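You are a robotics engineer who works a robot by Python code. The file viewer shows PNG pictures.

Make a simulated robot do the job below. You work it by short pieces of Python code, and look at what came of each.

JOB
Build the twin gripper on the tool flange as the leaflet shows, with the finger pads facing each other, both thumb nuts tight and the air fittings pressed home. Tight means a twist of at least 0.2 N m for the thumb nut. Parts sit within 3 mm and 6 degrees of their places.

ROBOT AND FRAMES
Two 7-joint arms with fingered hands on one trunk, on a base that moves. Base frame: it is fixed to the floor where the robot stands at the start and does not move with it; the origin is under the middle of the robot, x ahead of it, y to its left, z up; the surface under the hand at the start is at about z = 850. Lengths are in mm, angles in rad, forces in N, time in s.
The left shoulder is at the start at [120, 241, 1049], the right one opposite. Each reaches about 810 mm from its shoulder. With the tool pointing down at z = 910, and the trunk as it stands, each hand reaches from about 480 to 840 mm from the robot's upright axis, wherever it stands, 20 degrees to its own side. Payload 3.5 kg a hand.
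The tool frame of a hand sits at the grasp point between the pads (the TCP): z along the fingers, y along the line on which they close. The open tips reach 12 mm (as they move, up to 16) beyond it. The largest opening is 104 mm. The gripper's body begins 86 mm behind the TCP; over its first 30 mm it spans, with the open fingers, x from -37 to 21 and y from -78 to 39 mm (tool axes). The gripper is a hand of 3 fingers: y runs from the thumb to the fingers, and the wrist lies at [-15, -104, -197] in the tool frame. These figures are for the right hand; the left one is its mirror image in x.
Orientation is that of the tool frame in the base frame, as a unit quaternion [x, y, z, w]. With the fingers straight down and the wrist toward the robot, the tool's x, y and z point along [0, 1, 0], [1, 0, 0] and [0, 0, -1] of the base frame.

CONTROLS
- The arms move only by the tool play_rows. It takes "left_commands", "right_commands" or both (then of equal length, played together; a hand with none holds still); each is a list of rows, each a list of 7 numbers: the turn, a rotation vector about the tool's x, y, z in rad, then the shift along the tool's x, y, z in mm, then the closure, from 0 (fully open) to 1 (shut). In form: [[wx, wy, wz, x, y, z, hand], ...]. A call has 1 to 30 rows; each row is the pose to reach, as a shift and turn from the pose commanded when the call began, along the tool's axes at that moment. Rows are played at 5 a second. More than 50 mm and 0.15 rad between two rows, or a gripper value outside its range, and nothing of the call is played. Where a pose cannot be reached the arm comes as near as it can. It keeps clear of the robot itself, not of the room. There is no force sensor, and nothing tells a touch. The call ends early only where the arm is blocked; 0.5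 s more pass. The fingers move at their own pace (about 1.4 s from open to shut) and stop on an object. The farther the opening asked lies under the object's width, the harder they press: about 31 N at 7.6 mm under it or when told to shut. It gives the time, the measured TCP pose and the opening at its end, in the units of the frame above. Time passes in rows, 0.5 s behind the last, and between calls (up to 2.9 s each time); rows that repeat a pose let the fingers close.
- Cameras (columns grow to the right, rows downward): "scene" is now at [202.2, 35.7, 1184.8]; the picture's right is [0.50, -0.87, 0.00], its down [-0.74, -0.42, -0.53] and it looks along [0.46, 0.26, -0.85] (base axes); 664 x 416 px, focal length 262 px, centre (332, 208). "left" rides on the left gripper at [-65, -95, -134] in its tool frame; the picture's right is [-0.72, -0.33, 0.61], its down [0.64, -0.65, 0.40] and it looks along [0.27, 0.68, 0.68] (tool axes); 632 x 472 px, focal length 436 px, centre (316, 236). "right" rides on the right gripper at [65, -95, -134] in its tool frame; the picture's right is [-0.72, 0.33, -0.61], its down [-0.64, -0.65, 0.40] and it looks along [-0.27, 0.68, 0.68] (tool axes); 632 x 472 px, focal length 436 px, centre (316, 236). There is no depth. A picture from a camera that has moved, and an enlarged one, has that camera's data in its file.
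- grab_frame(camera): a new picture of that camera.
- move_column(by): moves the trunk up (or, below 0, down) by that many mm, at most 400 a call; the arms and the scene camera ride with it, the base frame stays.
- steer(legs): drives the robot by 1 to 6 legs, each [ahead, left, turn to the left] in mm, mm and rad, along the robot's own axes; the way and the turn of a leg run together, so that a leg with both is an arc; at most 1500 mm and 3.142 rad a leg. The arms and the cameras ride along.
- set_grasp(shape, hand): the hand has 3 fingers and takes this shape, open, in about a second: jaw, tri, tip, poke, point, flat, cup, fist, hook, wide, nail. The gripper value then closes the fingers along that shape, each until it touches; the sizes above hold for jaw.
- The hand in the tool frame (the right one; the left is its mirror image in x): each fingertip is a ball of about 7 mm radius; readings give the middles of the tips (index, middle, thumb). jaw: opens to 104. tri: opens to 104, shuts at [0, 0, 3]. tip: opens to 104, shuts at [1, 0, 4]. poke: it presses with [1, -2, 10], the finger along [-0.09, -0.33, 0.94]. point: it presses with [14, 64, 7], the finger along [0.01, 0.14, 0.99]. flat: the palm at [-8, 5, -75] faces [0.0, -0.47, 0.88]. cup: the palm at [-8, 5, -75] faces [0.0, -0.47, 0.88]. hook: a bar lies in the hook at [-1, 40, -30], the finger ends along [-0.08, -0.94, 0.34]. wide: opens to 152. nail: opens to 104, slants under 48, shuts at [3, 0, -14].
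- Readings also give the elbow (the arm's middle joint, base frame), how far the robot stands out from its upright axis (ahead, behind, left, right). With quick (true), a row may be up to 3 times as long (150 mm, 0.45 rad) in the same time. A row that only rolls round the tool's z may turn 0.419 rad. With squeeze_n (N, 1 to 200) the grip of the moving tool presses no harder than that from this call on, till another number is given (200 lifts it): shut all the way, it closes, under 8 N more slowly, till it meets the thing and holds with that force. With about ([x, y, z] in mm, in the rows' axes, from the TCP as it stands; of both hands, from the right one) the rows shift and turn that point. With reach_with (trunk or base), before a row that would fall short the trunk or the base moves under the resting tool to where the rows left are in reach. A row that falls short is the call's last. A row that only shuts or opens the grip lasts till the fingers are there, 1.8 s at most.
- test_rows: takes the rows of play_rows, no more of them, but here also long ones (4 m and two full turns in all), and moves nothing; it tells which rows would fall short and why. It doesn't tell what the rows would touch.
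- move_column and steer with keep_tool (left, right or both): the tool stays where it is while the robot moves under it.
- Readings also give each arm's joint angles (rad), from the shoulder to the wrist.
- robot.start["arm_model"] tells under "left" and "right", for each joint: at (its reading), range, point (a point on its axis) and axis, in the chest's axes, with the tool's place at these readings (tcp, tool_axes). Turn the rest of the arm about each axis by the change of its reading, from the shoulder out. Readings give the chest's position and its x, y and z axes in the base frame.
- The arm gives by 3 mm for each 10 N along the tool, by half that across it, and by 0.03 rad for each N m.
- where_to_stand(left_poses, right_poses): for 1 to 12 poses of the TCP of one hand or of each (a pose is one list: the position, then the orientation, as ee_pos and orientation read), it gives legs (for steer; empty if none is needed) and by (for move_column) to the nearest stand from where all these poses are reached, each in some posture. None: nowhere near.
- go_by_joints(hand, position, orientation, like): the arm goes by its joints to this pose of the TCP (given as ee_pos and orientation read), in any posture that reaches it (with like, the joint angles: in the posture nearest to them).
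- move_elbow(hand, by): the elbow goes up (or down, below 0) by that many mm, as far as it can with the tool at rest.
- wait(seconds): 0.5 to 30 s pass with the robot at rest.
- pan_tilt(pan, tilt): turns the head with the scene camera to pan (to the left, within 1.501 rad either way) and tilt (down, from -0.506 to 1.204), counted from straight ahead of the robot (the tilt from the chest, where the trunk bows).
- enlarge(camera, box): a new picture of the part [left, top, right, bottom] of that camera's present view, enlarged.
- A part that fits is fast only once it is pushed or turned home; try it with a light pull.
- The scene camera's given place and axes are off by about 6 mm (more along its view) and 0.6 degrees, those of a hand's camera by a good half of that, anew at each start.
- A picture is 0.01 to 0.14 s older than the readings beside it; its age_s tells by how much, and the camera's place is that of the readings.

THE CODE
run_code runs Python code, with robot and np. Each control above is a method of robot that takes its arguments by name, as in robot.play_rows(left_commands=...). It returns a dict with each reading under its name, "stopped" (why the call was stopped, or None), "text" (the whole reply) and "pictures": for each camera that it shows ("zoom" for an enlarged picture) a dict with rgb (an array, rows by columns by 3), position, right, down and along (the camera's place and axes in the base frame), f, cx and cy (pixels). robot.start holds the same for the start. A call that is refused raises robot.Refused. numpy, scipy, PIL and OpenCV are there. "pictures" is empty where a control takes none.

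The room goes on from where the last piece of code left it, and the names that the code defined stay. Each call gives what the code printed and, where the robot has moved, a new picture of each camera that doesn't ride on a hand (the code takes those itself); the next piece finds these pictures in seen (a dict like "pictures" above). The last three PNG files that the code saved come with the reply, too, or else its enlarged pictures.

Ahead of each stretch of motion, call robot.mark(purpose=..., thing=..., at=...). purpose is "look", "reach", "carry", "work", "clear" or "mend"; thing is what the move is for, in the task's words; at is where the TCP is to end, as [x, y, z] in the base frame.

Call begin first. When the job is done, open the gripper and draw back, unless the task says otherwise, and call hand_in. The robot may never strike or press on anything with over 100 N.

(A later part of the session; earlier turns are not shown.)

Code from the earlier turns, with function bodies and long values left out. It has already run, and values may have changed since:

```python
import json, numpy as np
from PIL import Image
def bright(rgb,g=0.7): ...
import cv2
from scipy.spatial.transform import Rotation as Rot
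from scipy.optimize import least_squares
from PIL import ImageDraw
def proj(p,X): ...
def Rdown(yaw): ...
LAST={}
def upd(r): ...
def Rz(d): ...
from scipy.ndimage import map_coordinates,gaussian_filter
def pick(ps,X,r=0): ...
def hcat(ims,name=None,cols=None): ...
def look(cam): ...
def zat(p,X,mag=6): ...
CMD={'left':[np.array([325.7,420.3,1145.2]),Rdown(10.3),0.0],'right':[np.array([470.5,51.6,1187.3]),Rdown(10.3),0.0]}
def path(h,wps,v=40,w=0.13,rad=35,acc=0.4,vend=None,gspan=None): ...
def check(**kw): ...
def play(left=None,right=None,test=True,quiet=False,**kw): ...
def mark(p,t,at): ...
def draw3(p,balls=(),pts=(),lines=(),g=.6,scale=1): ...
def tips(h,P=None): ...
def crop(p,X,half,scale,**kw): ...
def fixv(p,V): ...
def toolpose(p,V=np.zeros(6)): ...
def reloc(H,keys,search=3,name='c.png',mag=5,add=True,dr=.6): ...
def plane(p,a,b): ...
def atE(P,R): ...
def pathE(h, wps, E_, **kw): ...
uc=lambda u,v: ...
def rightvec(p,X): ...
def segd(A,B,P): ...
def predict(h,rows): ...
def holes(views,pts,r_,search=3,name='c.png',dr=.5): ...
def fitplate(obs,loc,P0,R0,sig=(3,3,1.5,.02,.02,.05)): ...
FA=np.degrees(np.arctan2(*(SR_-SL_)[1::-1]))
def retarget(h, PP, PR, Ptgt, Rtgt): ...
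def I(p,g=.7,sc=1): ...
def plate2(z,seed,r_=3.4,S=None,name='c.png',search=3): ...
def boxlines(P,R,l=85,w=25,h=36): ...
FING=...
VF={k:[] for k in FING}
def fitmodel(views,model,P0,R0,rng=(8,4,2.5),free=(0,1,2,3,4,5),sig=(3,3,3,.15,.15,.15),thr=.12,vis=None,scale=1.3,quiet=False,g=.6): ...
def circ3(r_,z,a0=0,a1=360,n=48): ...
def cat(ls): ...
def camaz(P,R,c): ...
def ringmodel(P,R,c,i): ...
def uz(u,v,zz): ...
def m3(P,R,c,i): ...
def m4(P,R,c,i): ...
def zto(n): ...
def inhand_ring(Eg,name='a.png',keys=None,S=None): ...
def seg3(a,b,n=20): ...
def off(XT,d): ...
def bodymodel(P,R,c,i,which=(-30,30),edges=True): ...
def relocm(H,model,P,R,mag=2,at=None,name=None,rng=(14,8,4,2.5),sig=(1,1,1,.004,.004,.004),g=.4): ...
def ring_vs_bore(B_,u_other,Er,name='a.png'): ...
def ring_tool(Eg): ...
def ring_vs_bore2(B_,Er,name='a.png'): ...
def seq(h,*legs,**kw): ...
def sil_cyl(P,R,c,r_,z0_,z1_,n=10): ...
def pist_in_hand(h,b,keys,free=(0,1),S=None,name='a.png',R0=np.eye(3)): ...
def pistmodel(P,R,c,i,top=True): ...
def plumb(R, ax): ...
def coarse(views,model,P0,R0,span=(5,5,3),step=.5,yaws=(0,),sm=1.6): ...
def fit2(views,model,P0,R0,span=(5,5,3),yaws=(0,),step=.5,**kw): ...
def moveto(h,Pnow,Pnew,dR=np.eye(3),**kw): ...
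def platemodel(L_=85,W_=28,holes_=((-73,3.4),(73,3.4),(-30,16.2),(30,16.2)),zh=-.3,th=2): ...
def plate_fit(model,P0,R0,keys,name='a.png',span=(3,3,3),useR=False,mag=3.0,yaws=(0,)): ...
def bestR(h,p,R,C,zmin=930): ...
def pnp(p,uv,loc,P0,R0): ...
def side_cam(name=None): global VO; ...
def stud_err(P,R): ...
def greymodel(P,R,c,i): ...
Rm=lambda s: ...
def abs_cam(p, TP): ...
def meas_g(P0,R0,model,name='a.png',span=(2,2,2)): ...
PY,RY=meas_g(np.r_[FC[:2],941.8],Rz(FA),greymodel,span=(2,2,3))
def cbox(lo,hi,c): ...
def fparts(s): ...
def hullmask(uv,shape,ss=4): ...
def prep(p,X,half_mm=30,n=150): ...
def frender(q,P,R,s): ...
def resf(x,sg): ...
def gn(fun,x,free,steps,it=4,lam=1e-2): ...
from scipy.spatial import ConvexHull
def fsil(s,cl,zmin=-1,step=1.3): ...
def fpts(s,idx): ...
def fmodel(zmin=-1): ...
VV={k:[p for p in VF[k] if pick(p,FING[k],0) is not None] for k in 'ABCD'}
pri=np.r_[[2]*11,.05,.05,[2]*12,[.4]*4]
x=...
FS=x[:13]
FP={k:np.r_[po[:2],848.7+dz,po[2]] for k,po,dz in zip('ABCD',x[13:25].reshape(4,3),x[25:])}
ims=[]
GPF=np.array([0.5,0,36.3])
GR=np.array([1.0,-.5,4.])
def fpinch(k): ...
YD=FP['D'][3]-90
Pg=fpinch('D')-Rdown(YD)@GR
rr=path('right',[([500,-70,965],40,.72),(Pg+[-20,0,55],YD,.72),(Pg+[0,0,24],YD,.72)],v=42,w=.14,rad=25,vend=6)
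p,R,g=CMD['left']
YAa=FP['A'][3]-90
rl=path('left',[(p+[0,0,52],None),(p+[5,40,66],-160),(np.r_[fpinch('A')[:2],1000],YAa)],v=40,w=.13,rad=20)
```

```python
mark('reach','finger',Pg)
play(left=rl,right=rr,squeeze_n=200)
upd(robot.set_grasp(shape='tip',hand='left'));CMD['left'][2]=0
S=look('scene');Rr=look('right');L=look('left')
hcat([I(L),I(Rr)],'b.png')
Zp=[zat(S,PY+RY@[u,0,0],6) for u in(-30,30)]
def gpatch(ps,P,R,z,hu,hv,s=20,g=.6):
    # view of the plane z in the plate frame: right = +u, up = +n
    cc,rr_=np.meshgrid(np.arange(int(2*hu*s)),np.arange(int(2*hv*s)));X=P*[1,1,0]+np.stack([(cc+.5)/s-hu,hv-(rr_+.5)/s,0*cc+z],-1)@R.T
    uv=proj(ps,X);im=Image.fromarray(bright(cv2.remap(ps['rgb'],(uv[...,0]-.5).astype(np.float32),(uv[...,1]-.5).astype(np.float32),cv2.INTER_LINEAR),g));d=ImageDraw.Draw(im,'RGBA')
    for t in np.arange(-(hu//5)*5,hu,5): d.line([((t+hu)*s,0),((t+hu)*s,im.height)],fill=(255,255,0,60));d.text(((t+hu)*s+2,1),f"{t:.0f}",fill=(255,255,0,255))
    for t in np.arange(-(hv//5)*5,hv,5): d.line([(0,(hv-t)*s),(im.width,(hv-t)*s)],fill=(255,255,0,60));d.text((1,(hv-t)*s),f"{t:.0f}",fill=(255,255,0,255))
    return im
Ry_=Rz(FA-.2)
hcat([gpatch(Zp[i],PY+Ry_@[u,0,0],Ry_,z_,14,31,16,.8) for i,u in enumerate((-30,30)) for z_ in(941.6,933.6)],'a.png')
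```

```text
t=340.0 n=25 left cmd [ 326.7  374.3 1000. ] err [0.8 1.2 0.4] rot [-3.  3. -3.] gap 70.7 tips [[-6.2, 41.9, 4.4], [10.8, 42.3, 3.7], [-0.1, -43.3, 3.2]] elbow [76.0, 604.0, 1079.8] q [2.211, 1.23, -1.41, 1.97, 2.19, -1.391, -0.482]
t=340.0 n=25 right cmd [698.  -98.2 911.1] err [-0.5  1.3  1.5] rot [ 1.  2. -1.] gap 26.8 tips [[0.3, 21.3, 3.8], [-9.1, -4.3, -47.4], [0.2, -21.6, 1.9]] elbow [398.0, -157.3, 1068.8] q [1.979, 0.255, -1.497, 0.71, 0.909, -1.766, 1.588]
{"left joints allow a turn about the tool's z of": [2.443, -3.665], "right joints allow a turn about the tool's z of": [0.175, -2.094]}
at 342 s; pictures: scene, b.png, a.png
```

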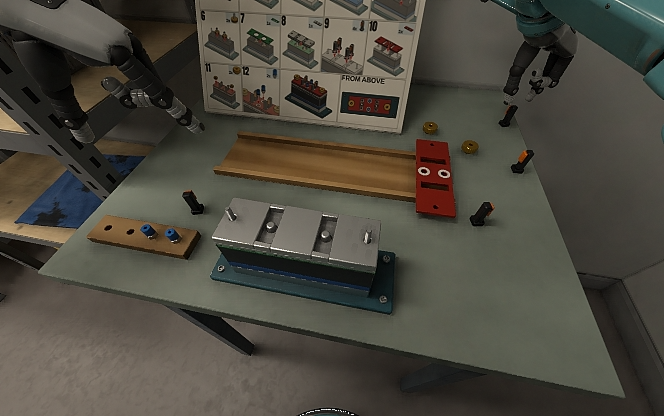

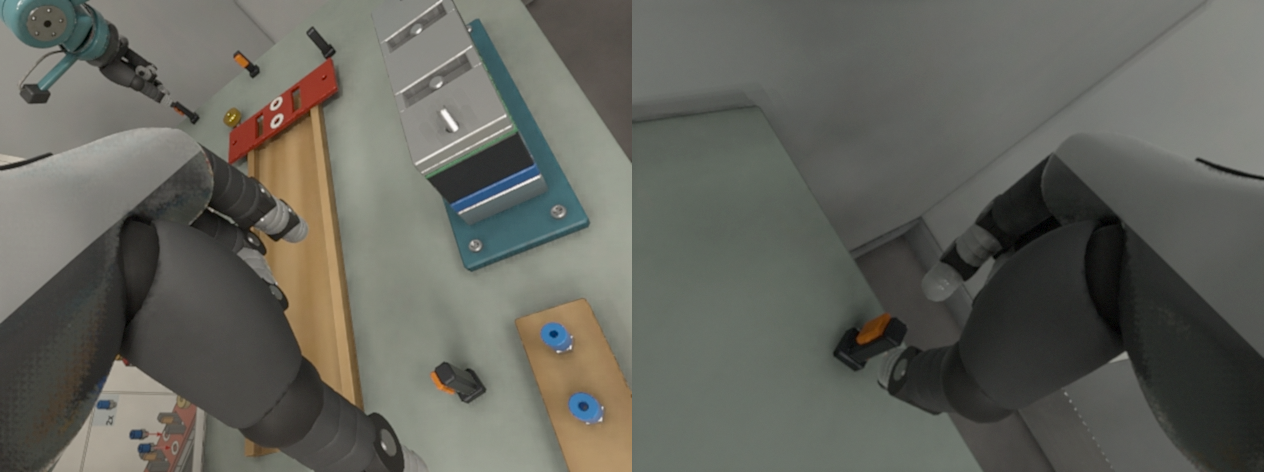

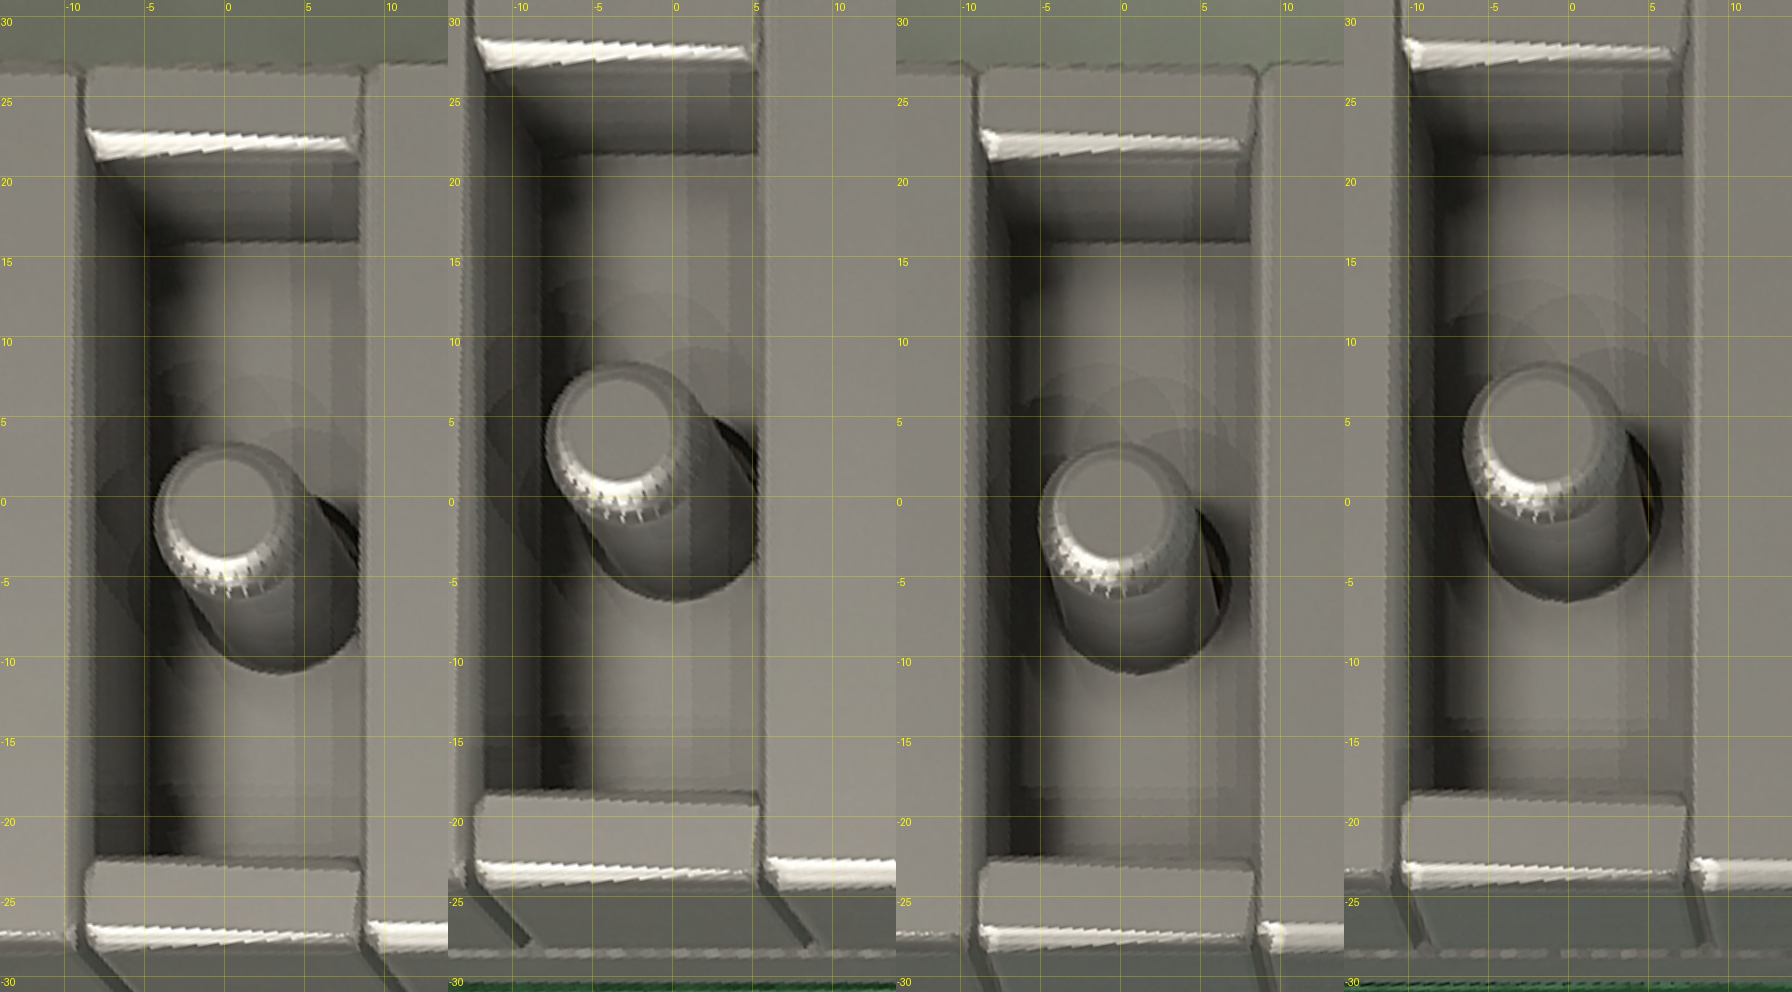

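```python
PK=np.r_[(PY+Ry_@[0,-.4,0])[:2],933.6];RK=Ry_
def slot(su,sn): return PK+RK@[30*su,14.35*sn,-1.4],Rz(FA-.2+90+(180 if sn>0 else 0))   # origin of the finger model when seated
def finger_rel(h,P0,R0,name='a.png',free=(0,1,5),span=(3,3,0),mag=3.5):
    H=look(h);TP=toolpose(H);z=zat(H,P0+[0,0,22],mag)
    P,R=fit2([z],fmodel(),P0,R0,span=span,free=free,vis=name,scale=1.3,g=.45,sig=(3,3,3,.1,.1,.1));e=TP[1].T@(P+R@GPF-TP[0])
    print('pinch point in tool',e.round(2),'pad dir',(TP[1].T@R[:,0]).round(3),'up',(TP[1].T@R[:,2]).round(3));return e,TP[1].T@R,P,R
e,Rf,P,R_=finger_rel('right',FP['D'][:3],Rz(FP['D'][3]))
t=tips('right',toolpose(Rr))
draw3(zat(S,fpinch('D')+[0,0,10],6),balls=[(t[0],7),(t[2],7)],scale=1.4).save('b.png')
```

```text
fit P [699.51 -96.89 846.85] d [-0.15 -0.32  0.  ] rot deg [0.   0.   1.41] inl [1.0]
pinch point in tool [ 0.65  0.76 30.26] pad dir [ 1.    -0.025  0.003] up [ 0.003 -0.002 -1.   ]
at 344 s; pictures: a.png, b.png
```

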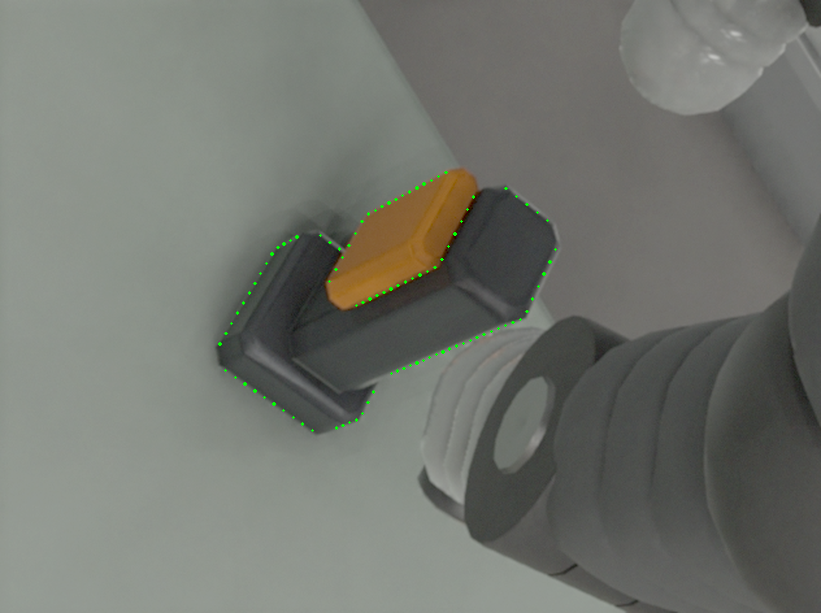

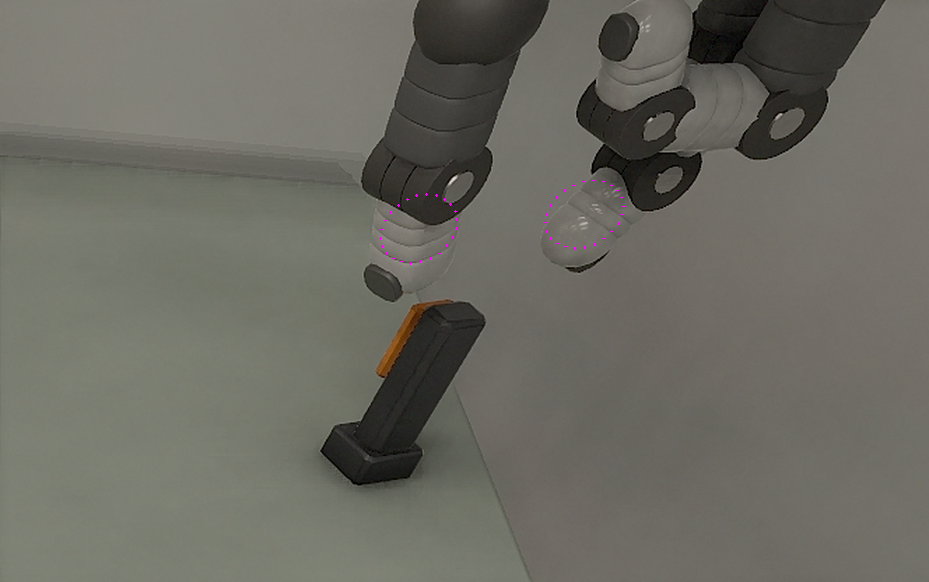

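```python
S=look('scene');L=look('left');Rr=look('right')
VOL,TPOL=reloc(L,['st_l','sc1','sc2','ft1','ft2','rd_pl','rd_pr','rd_sn','nut2'],search=4)
X=fpinch('D')+[0,0,14]
za=zat(S,X,6);zl=fixv(zat(L,X,6),VOL);TP=toolpose(Rr);zr=zat(Rr,TP[0]+TP[1]@[0,10,5],4)
t=tips('right',TP);P=FP['D'][:3];R_=Rz(FP['D'][3])
hcat([crop(v,X,int(48*v['f']/np.linalg.norm(X-v['position'])),320/int(48*v['f']/np.linalg.norm(X-v['position'])),g=.45,balls=[(t[0],7),(t[2],7)],pts=list(P+fmodel()(P,R_,v['position'],0)[0]@R_.T)) for v in(za,zl)]+[draw3(zr,balls=[(t[0],7),(t[2],7)],g=.45)],'a.png')
```

```text
reloc n 7 V [-1.26 -1.73  0.28 -1.85  1.54 -0.49] res [0.91 0.05 0.13 0.05 0.15 0.11 0.05] TCP-cmd [ 0.45 -0.41  0.19] rot [-0.7  3.4 -3.2]
at 349 s; pictures: c.png, a.png
```

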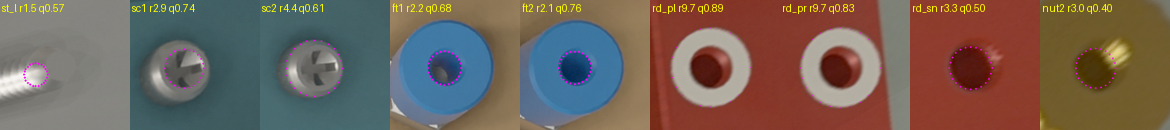

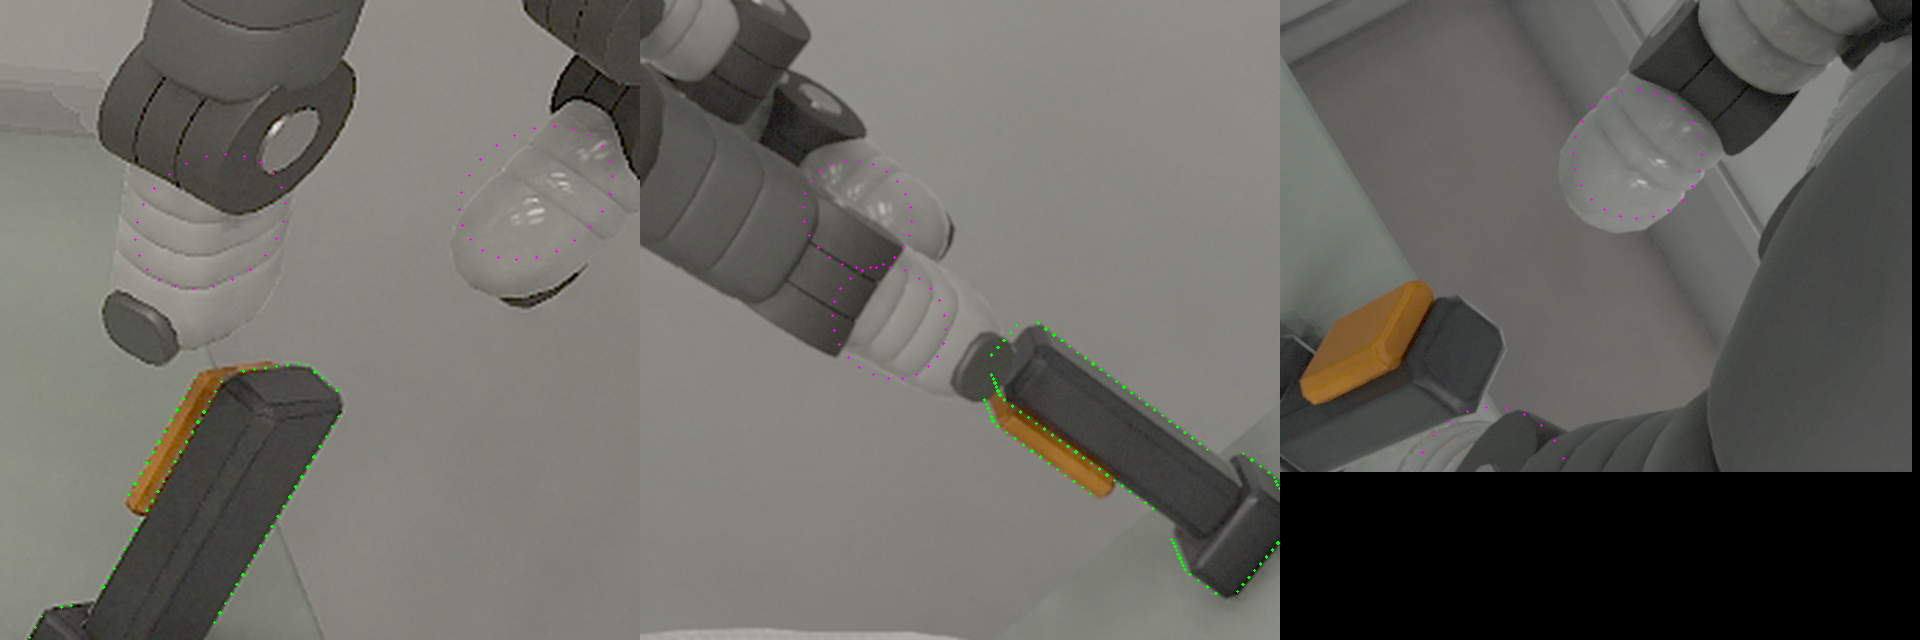

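```python
e,Rf,P,R_=finger_rel('right',P if False else np.array([699.5,-96.9,846.85]),Rz(30.4),free=(0,1,2,5),span=(1,1,0),name=None)
e=(e+np.array([2.1,-1.4,26.6]))/2;print(e)
p,R,g=CMD['right'];d=R@(e-GR);print(d)
play(right=path('right',[(p+d*[1,1,.35],Rz(1.4)@R),(p+d,None,.76)],v=9,rad=3,vend=1.5))
e,Rf,P,R_=finger_rel('right',P,R_,free=(0,1,2,5),span=(3,3,3))
S=look('scene');L=look('left');X=fpinch('D')
P=FP['D'][:3];R_=Rz(FP['D'][3])
hcat([crop(v,X,int(40*v['f']/np.linalg.norm(X-v['position'])),320/int(40*v['f']/np.linalg.norm(X-v['position'])),g=.45,pts=[X]) for v in(zat(S,X,6),fixv(zat(L,X,6),VOL))],'b.png')
```

```text
fit P [699.5  -96.99 846.66] d [ 0.   -0.09 -0.19] rot deg [ 0.    0.   -0.07] inl [1.0]
pinch point in tool [ 0.59  0.85 30.45] pad dir [ 1.    -0.023  0.003] up [ 0.003 -0.002 -1.   ]
[ 1.34641814 -0.27365108 28.52599062]
[  0.41273177  -0.02986379 -24.52599062]
t=352.7 n=6 right cmd [698.4 -98.3 886.6] err [ 1.4 -0.7  1.3] rot [ 2. -1.  1.] gap 24.5 tips [[0.1, 20.3, 3.7], [-9.1, -4.3, -47.4], [-0.1, -21.3, 2.1]] elbow [397.2, -164.4, 1055.9] q [1.93, 0.284, -1.494, 0.766, 0.895, -1.735, 1.613]
{"right joints allow a turn about the tool's z of": [0.175, -2.094]}
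fit P [698.07 -97.4  845.66] d [0.06 0.6  1.  ] rot deg [ 0.    0.   -0.88] inl [0.93]
pinch point in tool [-0.48  0.51  4.92] pad dir [1.    0.017 0.001] up [ 0.001 -0.002 -1.   ]
at 354 s; pictures: scene, a.png, b.png
```

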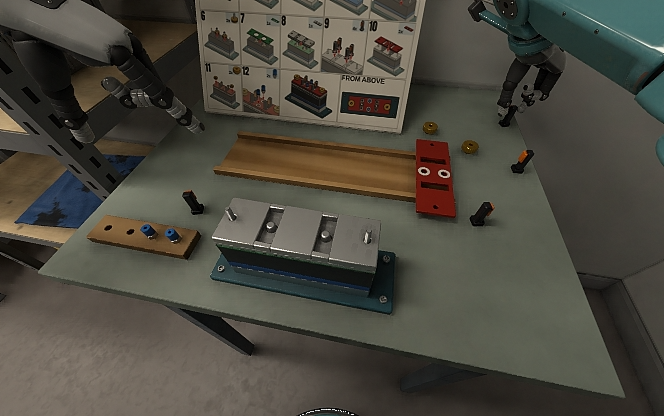

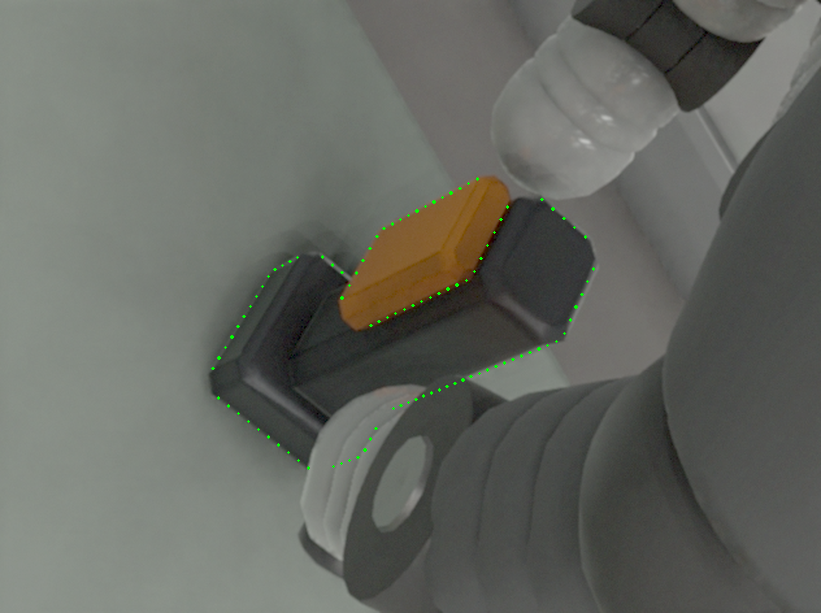

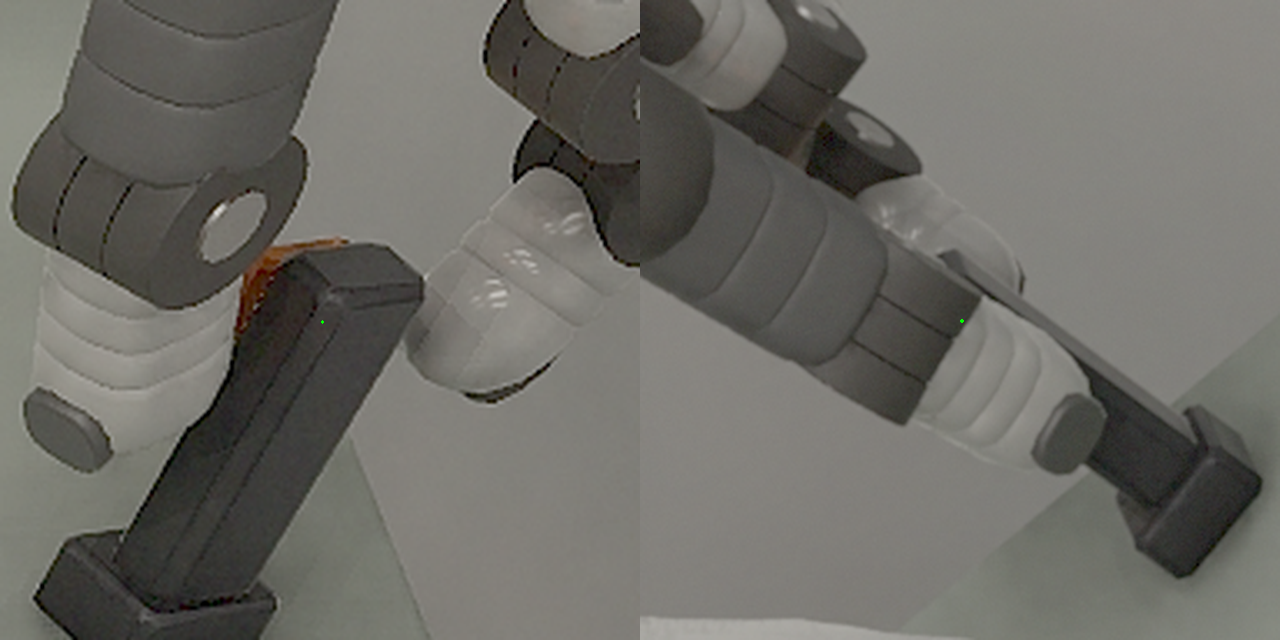

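```python
p,R,g=CMD['right'];p2=p+R@[-.8,0,0]
play(right=[(p2,R,.8),(p2,R,1),(p2,R,1),(p2,R,1)],test=False,squeeze_n=4)
e,Rf,P,R_=finger_rel('right',np.array([698.07,-97.4,845.66]),Rz(29.5),free=(0,1,2,3,4,5),span=(2,2,1))
```

```text
t=357.7 n=4 right cmd [697.7 -98.7 886.6] err [ 0.2  0.6 -0.6] rot [ 2. -1.  1.] gap 8.1 tips [[0.7, 11.1, 3.6], [-8.4, -2.5, -54.2], [0.0, -12.6, 3.4]] elbow [395.3, -166.0, 1057.5] q [1.93, 0.29, -1.494, 0.778, 0.895, -1.738, 1.618]
{"right joints allow a turn about the tool's z of": [0.175, -2.094]}
fit P [697.7  -98.9  846.68] d [-0.37  0.5   1.02] rot deg [-0.61  0.73  2.62] inl [0.87]
pinch point in tool [ 1.19 -0.19  3.58] pad dir [ 0.999 -0.03   0.018] up [ 0.018 -0.002 -1.   ]
at 358 s; pictures: scene, a.png
```

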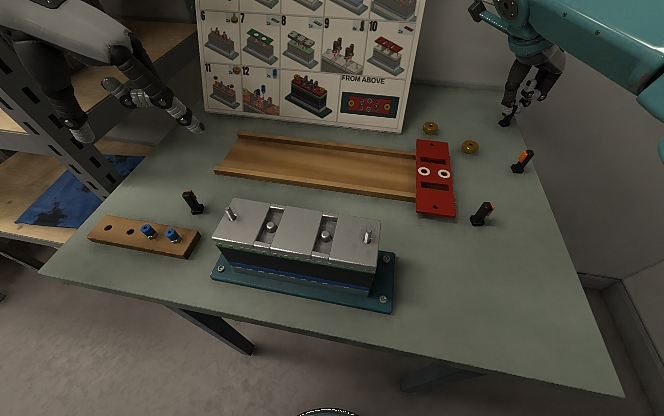

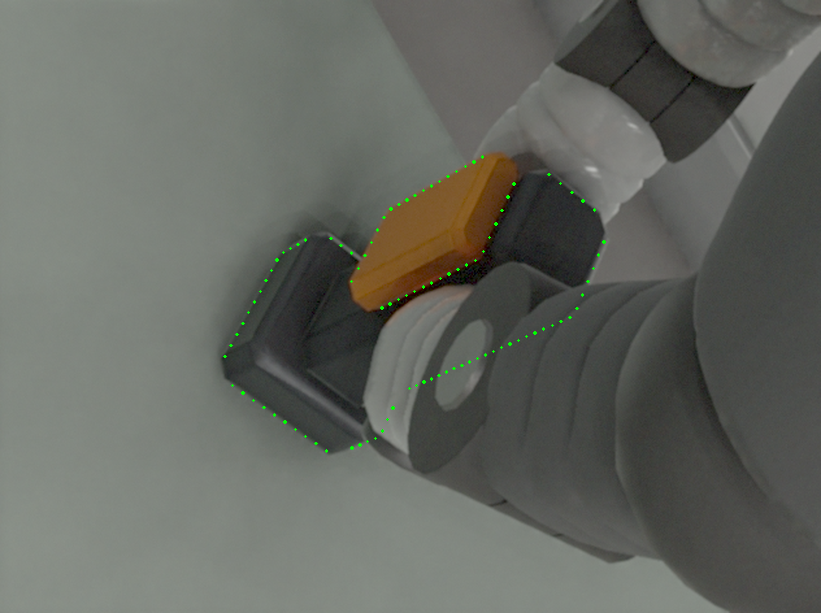

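```python
Ps,Rs=slot(-1,1)
mark('carry','finger',Ps+[0,0,40])
p,R,g=CMD['right']
play(right=path('right',[(p+[0,0,20],None),(p+[-15,5,40],None)],v=12,rad=8))
TP=toolpose(look('right'))
e,Rf,P,R_=finger_rel('right',TP[0]+TP[1]@(e-Rf@GPF),TP[1]@Rf,free=(0,1,2,3,4,5),span=(2,2,1))
```

```text
t=359.3 n=6 right cmd [682.7 -93.7 926.6] err [1.5 0.9 0.6] rot [ 1. -2.  1.] gap 8.6 tips [[0.7, 11.1, 3.6], [-8.1, -3.6, -55.7], [0.0, -12.6, 3.4]] elbow [395.0, -171.5, 1074.1] q [1.99, 0.316, -1.461, 0.867, 0.904, -1.84, 1.623]
{"right joints allow a turn about the tool's z of": [0.175, -2.269]}
fit P [683.65 -92.69 886.62] d [0.06 0.3  0.42] rot deg [ 0.06  0.08 -0.74] inl [0.87]
pinch point in tool [1.13 0.06 3.66] pad dir [ 1.    -0.018  0.018] up [ 0.018 -0.    -1.   ]
at 359 s; pictures: scene, a.png
```

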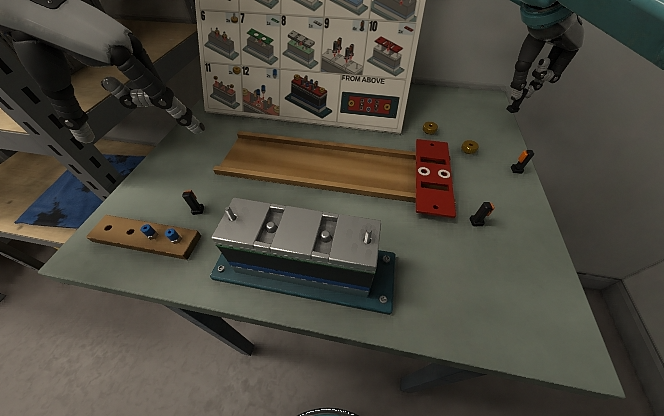

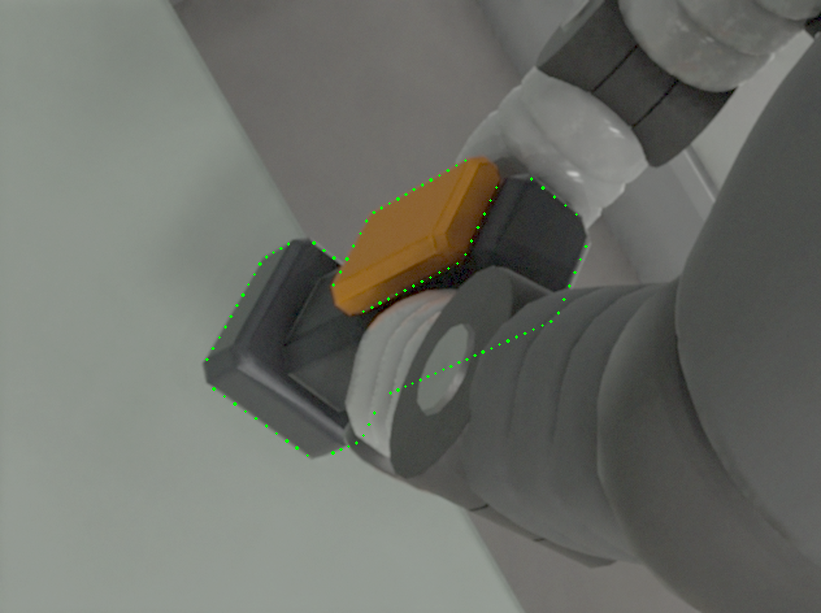

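```python
import inspect
def ftool(Pf,Rw,e,Rf):
    # tool pose that puts the finger origin at Pf with axes Rw
    R=Rw@Rf.T;o=e-Rf@GPF
    return Pf-R@o,R
pT,RT_=ftool(Ps,Rs,e,Rf);print(pT,RT_.round(3))
c_r=np.array([1.7,-1,0])
hov=pT+[0,0,15]+c_r
rows=path('right',[((660,-80,975),-45),((330,150,1020),85),(hov+[0,0,28],RT_),(hov,RT_)],v=45,w=.14,rad=40,vend=8)
print(len(rows),check(right=rows));predict('right',rows)
print({k:v for k,v in LAST.items() if 'joint' in k or 'elbow' in k})
for r_ in rows[::2]: print(r_[0].round(0),np.degrees(np.arctan2(r_[1][1,1],r_[1][0,1])).round(0))
```

```text
[297.60700853 212.20531604 972.13466577] [[-0.997 -0.08  -0.018]
 [-0.08   0.997 -0.002]
 [ 0.018 -0.    -1.   ]]
24 ['every row is in reach']
min clear post/leaflet/stud, elbow z [ 341.   45.  110. 1068.] end q [ 1.94  0.18 -1.12  1.9   1.62 -1.36  0.29] elbow [ 396. -136. 1068.]
{'left_joint angles': [2.211, 1.23, -1.41, 1.97, 2.19, -1.391, -0.482], 'left_elbow': [74.0, 603.9, 1081.1], 'right_joint angles': [1.99, 0.316, -1.461, 0.867, 0.904, -1.84, 1.623], 'right_elbow': [395.0, -171.5, 1074.1], "left joints allow a turn about the tool's z of": [2.443, -3.665], "right joints allow a turn about the tool's z of": [0.175, -2.269]}
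[678. -91. 937.] -56.0
[655. -76. 970.] -43.0
[614. -48. 981.] -27.0
[575. -21. 987.] -12.0
[536.   7. 992.] 4.0
[496.  34. 997.] 20.0
[ 457.   62. 1003.] 35.0
[ 417.   89. 1008.] 51.0
[ 378.  116. 1013.] 66.0
[ 335.  152. 1018.] 82.0
[ 306.  197. 1015.] 92.0
[299. 211. 995.] 95.0
at 361 s; pictures: scene
```

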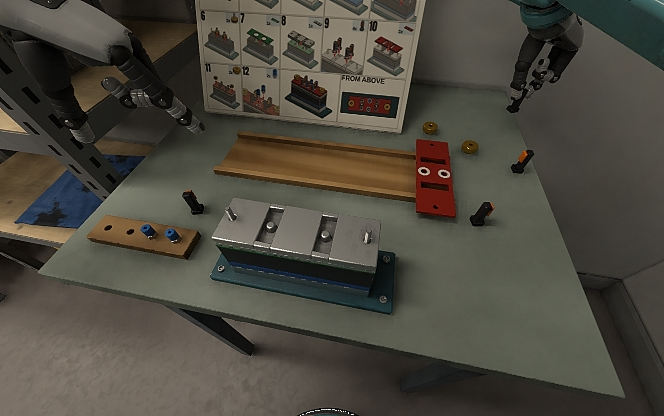

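```python
rows=path('right',[((655,-88,975),-45),((330,135,1020),82),(hov+[0,0,28],RT_),(hov,RT_)],v=45,w=.14,rad=40,vend=8)
predict('right',rows)
mark('carry','finger',pT)
r=play(right=rows)
Hs=look('scene');Hl=look('left');Hr=look('right')
Pf0=Ps+[0,0,15]
zs=zat(Hs,Pf0+[0,0,12],6);zl=zat(Hl,Pf0+[0,0,12],5);zr=zat(Hr,Pf0+[0,0,12],2.5)
hcat([I(zs,.6),I(zl,.6),I(zr,.6),I(Hr,.6)],'a.png',2)
```

```text
min clear post/leaflet/stud, elbow z [ 341.   50.  110. 1068.] end q [ 1.94  0.18 -1.13  1.9   1.62 -1.35  0.29] elbow [ 396. -137. 1068.]
t=366.7 n=24 right cmd [299.3 211.2 987.1] err [-0.7  1.2 -0.6] rot [-3. -0. -2.] gap 4.2 tips [[0.3, 11.8, 5.7], [-8.1, -3.6, -55.7], [1.1, -11.4, 3.0]] elbow [396.1, -139.3, 1073.3] q [1.962, 0.192, -1.145, 1.894, 1.642, -1.335, 0.291]
{"right joints allow a turn about the tool's z of": [2.618, -2.094]}
at 367 s; pictures: scene, a.png
```

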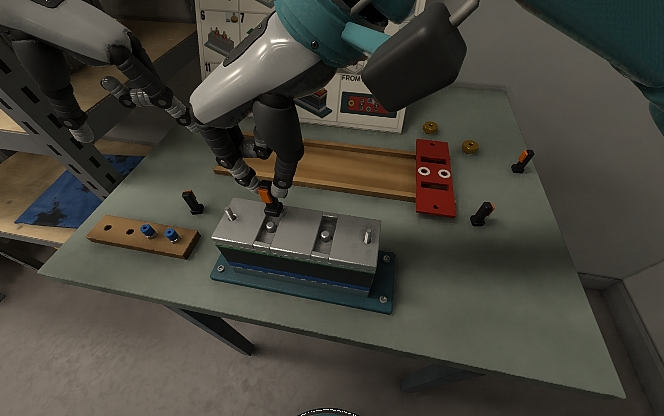

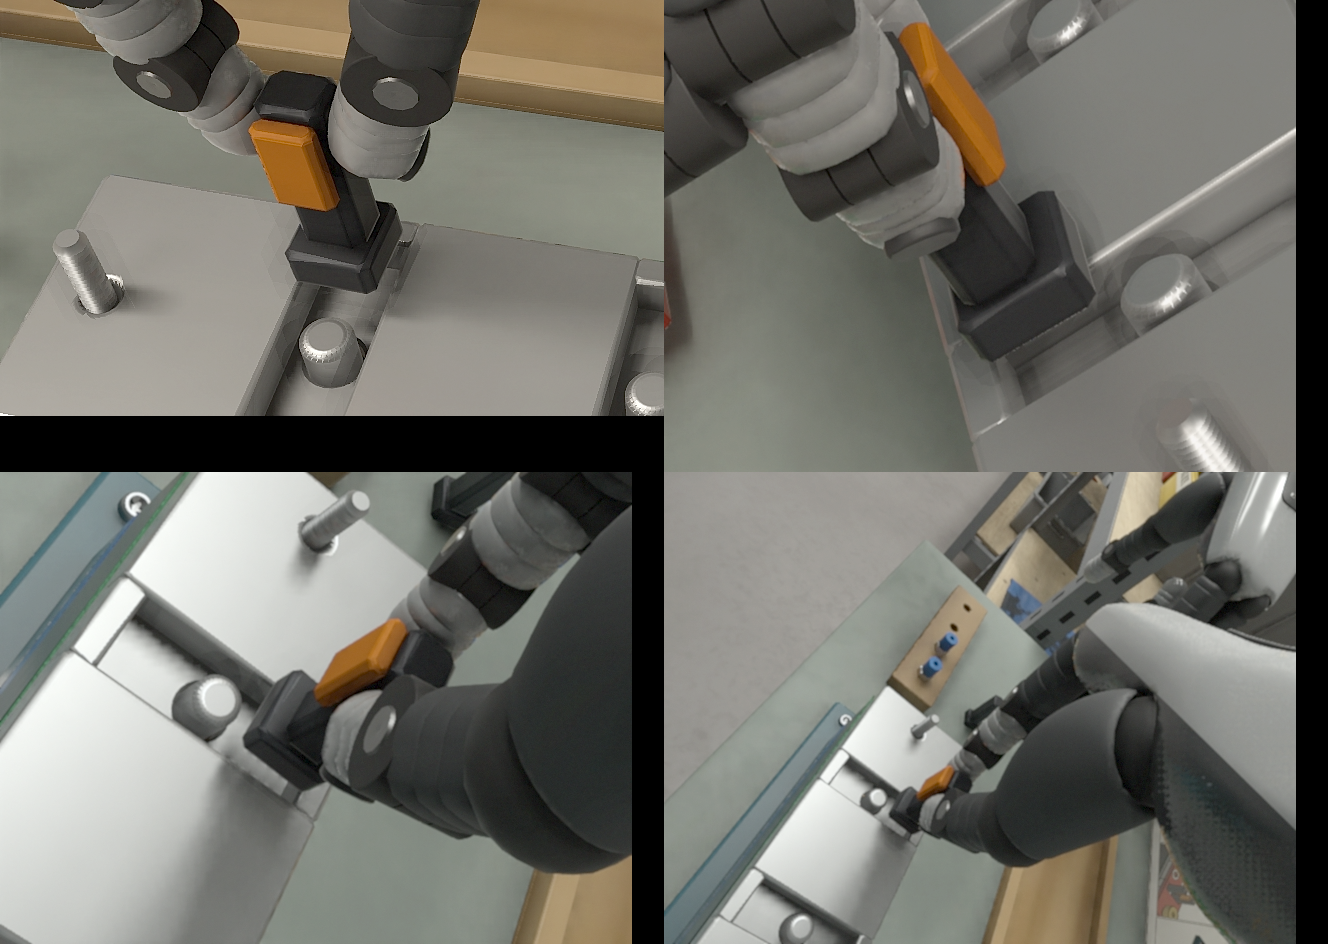

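```python
VR,TPR=reloc(Hr,['st_l','ft1','ft2','sc1','sc2','h1','h2'],name='c.png')
zl_=fixv(zl,VOL);zr_=fixv(zr,VR)
P1,R1=fit2([zs,zl_,zr_],fmodel(),Pf0,Rs,span=(3,3,2),vis='a.png',scale=1.0,g=.5,sig=(3,3,3,.1,.1,.1))
print('foot-slot',RK.T@(P1-Ps), 'rot',np.degrees(Rot.from_matrix(R1@Rs.T).as_rotvec()))
```

```text
reloc n 5 V [-1.7  -1.66 -0.44  0.76 -0.88 -0.14] res [0.07 0.06 0.05 0.05 0.05] TCP-cmd [-1.07  1.39  0.08] rot [-2.6  0.3 -1.7]
fit P [297.31 211.65 946.74] d [ 0.4  -0.57  0.04] rot deg [-1.78 -0.65 -1.32] inl [0.89, 0.65, 0.76]
foot-slot [ 0.60345755  0.34701106 14.54124241] rot [-1.77879413 -0.65260113 -1.32008542]
at 369 s; pictures: c.png, a.png
```

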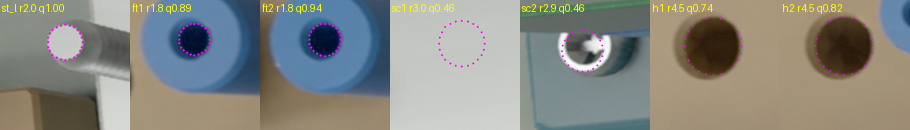

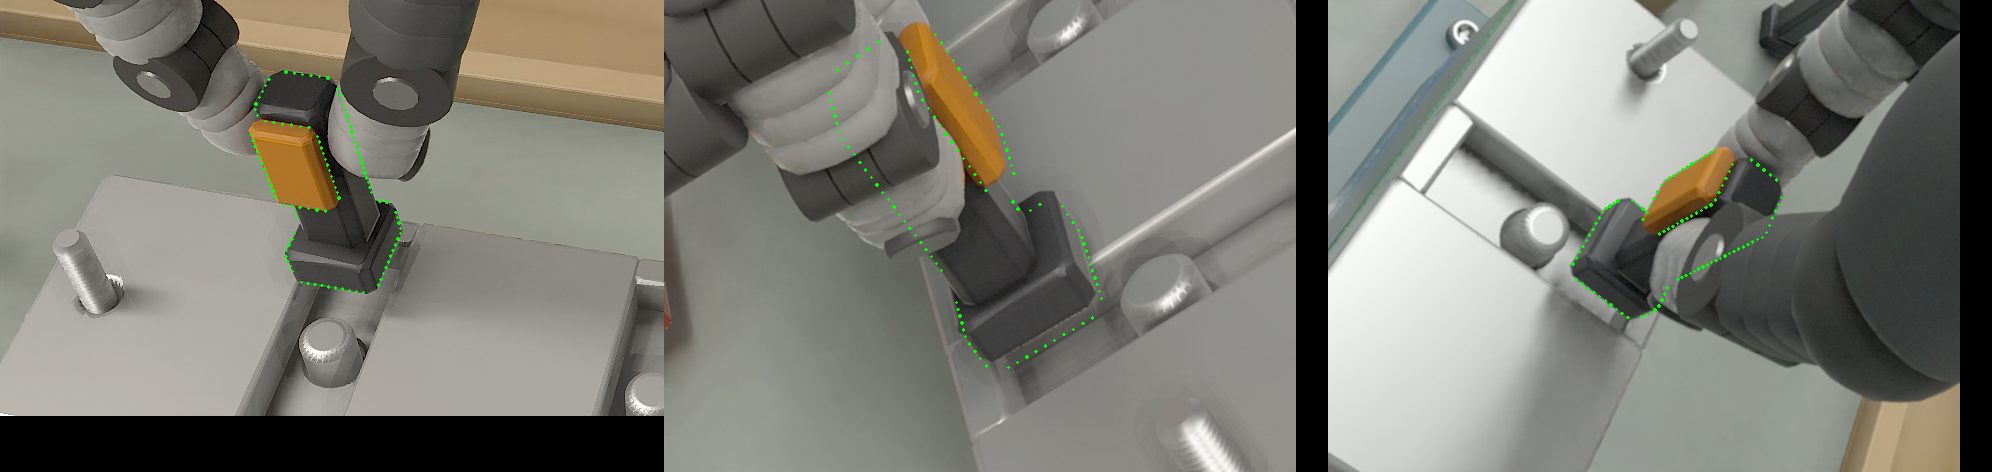

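```python
def pocket_lines(su):
    L=[];c=PK+RK@[30*su,0,0]
    for z in(0,8):
        C=[c+RK@[a*8.5,b*21.85,z] for a,b in((-1,-1),(1,-1),(1,1),(-1,1))]
        L+=[(C[i],C[(i+1)%4]) for i in range(4)]
    return L
def rodpts(su): return [PK+RK@[30*su+r*np.cos(t),r*np.sin(t),z] for r,z in((3.5,6.4),) for t in np.linspace(0,6.28,24)]
VOL2,TPOL2=reloc(Hl,['sc1','sc2','ft1','ft2','rd_pl','rd_pr','rd_sn','st_l','st_r'],name='c.png');print(VOL)
zl_=fixv(zl,VOL2)
hcat([draw3(p,lines=pocket_lines(-1),pts=rodpts(-1)) for p in(zs,zl_,zr_)],'a.png')
```

```text
reloc n 7 V [-1.1  -1.75  0.4  -1.97  1.24 -0.36] res [0.07 0.11 0.24 0.06 0.03 0.19 1.2 ] TCP-cmd [ 0.41 -0.39  0.04] rot [-0.7  3.1 -3.1]
[-1.2644827  -1.72525047  0.2847898  -1.85232186  1.54356137 -0.49004165]
at 371 s; pictures: c.png, a.png
```

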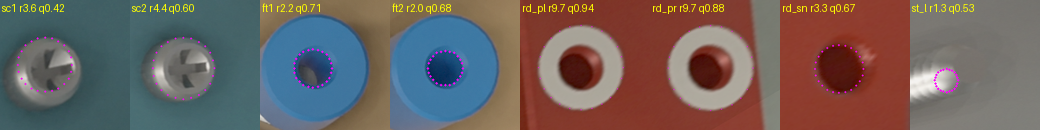

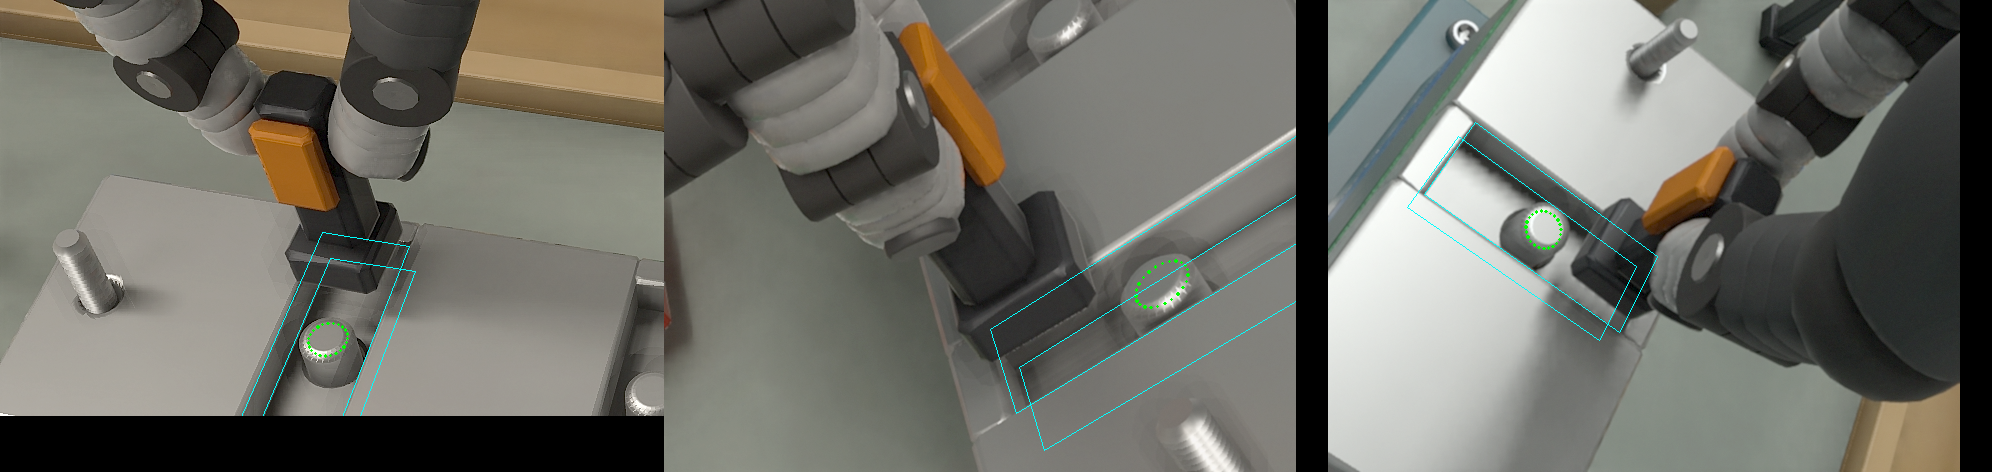

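```python
def pocketmodel(su):
    def m(P,R,c,i):
        Ls=[]
        for s in(-1,1):
            Ls.append(seg3([30*su+s*8.7,-21,7.7],[30*su+s*8.7,21,7.7],30))
            Ls.append(seg3([30*su-8,s*22.05,7.7],[30*su+8,s*22.05,7.7],12))
        return cat(Ls)
    return m
def regview(p,su,name=None):
    P,R=fitmodel([p],pocketmodel(su),PK,RK,free=(0,1),rng=(9,5,3),vis=name,scale=1.)
    q=dict(p);q['position']=p['position']-(P-PK);return q
vs=[regview(p,-1,n) for p,n in((zs,'b.png'),(zl_,'c.png'),(zr_,'d.png'))]
hcat([Image.open(n) for n in('b.png','c.png','d.png')],'e.png')
P1,R1=fit2([zs,vs[1],zr_],fmodel(),Pf0,Rs,span=(3,3,2),vis='a.png',scale=1.0,g=.5,sig=(3,3,3,.1,.1,.1))
print('foot-slot',RK.T@(P1-Ps), 'rot',np.degrees(Rot.from_matrix(R1@Rs.T).as_rotvec()))
P2,R2=fit2([zs,zr_],fmodel(),Pf0,Rs,span=(3,3,2),scale=1.0,g=.5,sig=(3,3,3,.1,.1,.1))
print('foot-slot',RK.T@(P2-Ps), 'rot',np.degrees(Rot.from_matrix(R2@Rs.T).as_rotvec()))
import os
for n in('b.png','c.png','d.png'): os.remove(n)
```

```text
fit P [287.35 181.19 933.6 ] d [1.79 0.23 0.  ] rot deg [0. 0. 0.] inl [0.61]
fit P [286.69 180.47 933.6 ] d [ 1.14 -0.5   0.  ] rot deg [0. 0. 0.] inl [0.65]
fit P [285.75 181.5  933.6 ] d [0.19 0.54 0.  ] rot deg [0. 0. 0.] inl [0.46]
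fit P [296.59 211.11 947.83] d [ 0.18 -0.11  0.13] rot deg [-0.95 -0.47 -2.05] inl [0.77, 0.61, 0.71]
foot-slot [ 1.07520944 -0.42478072 15.62645909] rot [-0.9499337  -0.47409453 -2.05436287]
fit P [297.12 211.4  947.17] d [ 0.21 -0.83  0.47] rot deg [-1.73 -0.64 -2.31] inl [0.9, 0.78]
foot-slot [ 0.842458    0.13261628 14.96538669] rot [-1.7342407  -0.63779447 -2.31167383]
at 371 s; pictures: e.png, a.png
```

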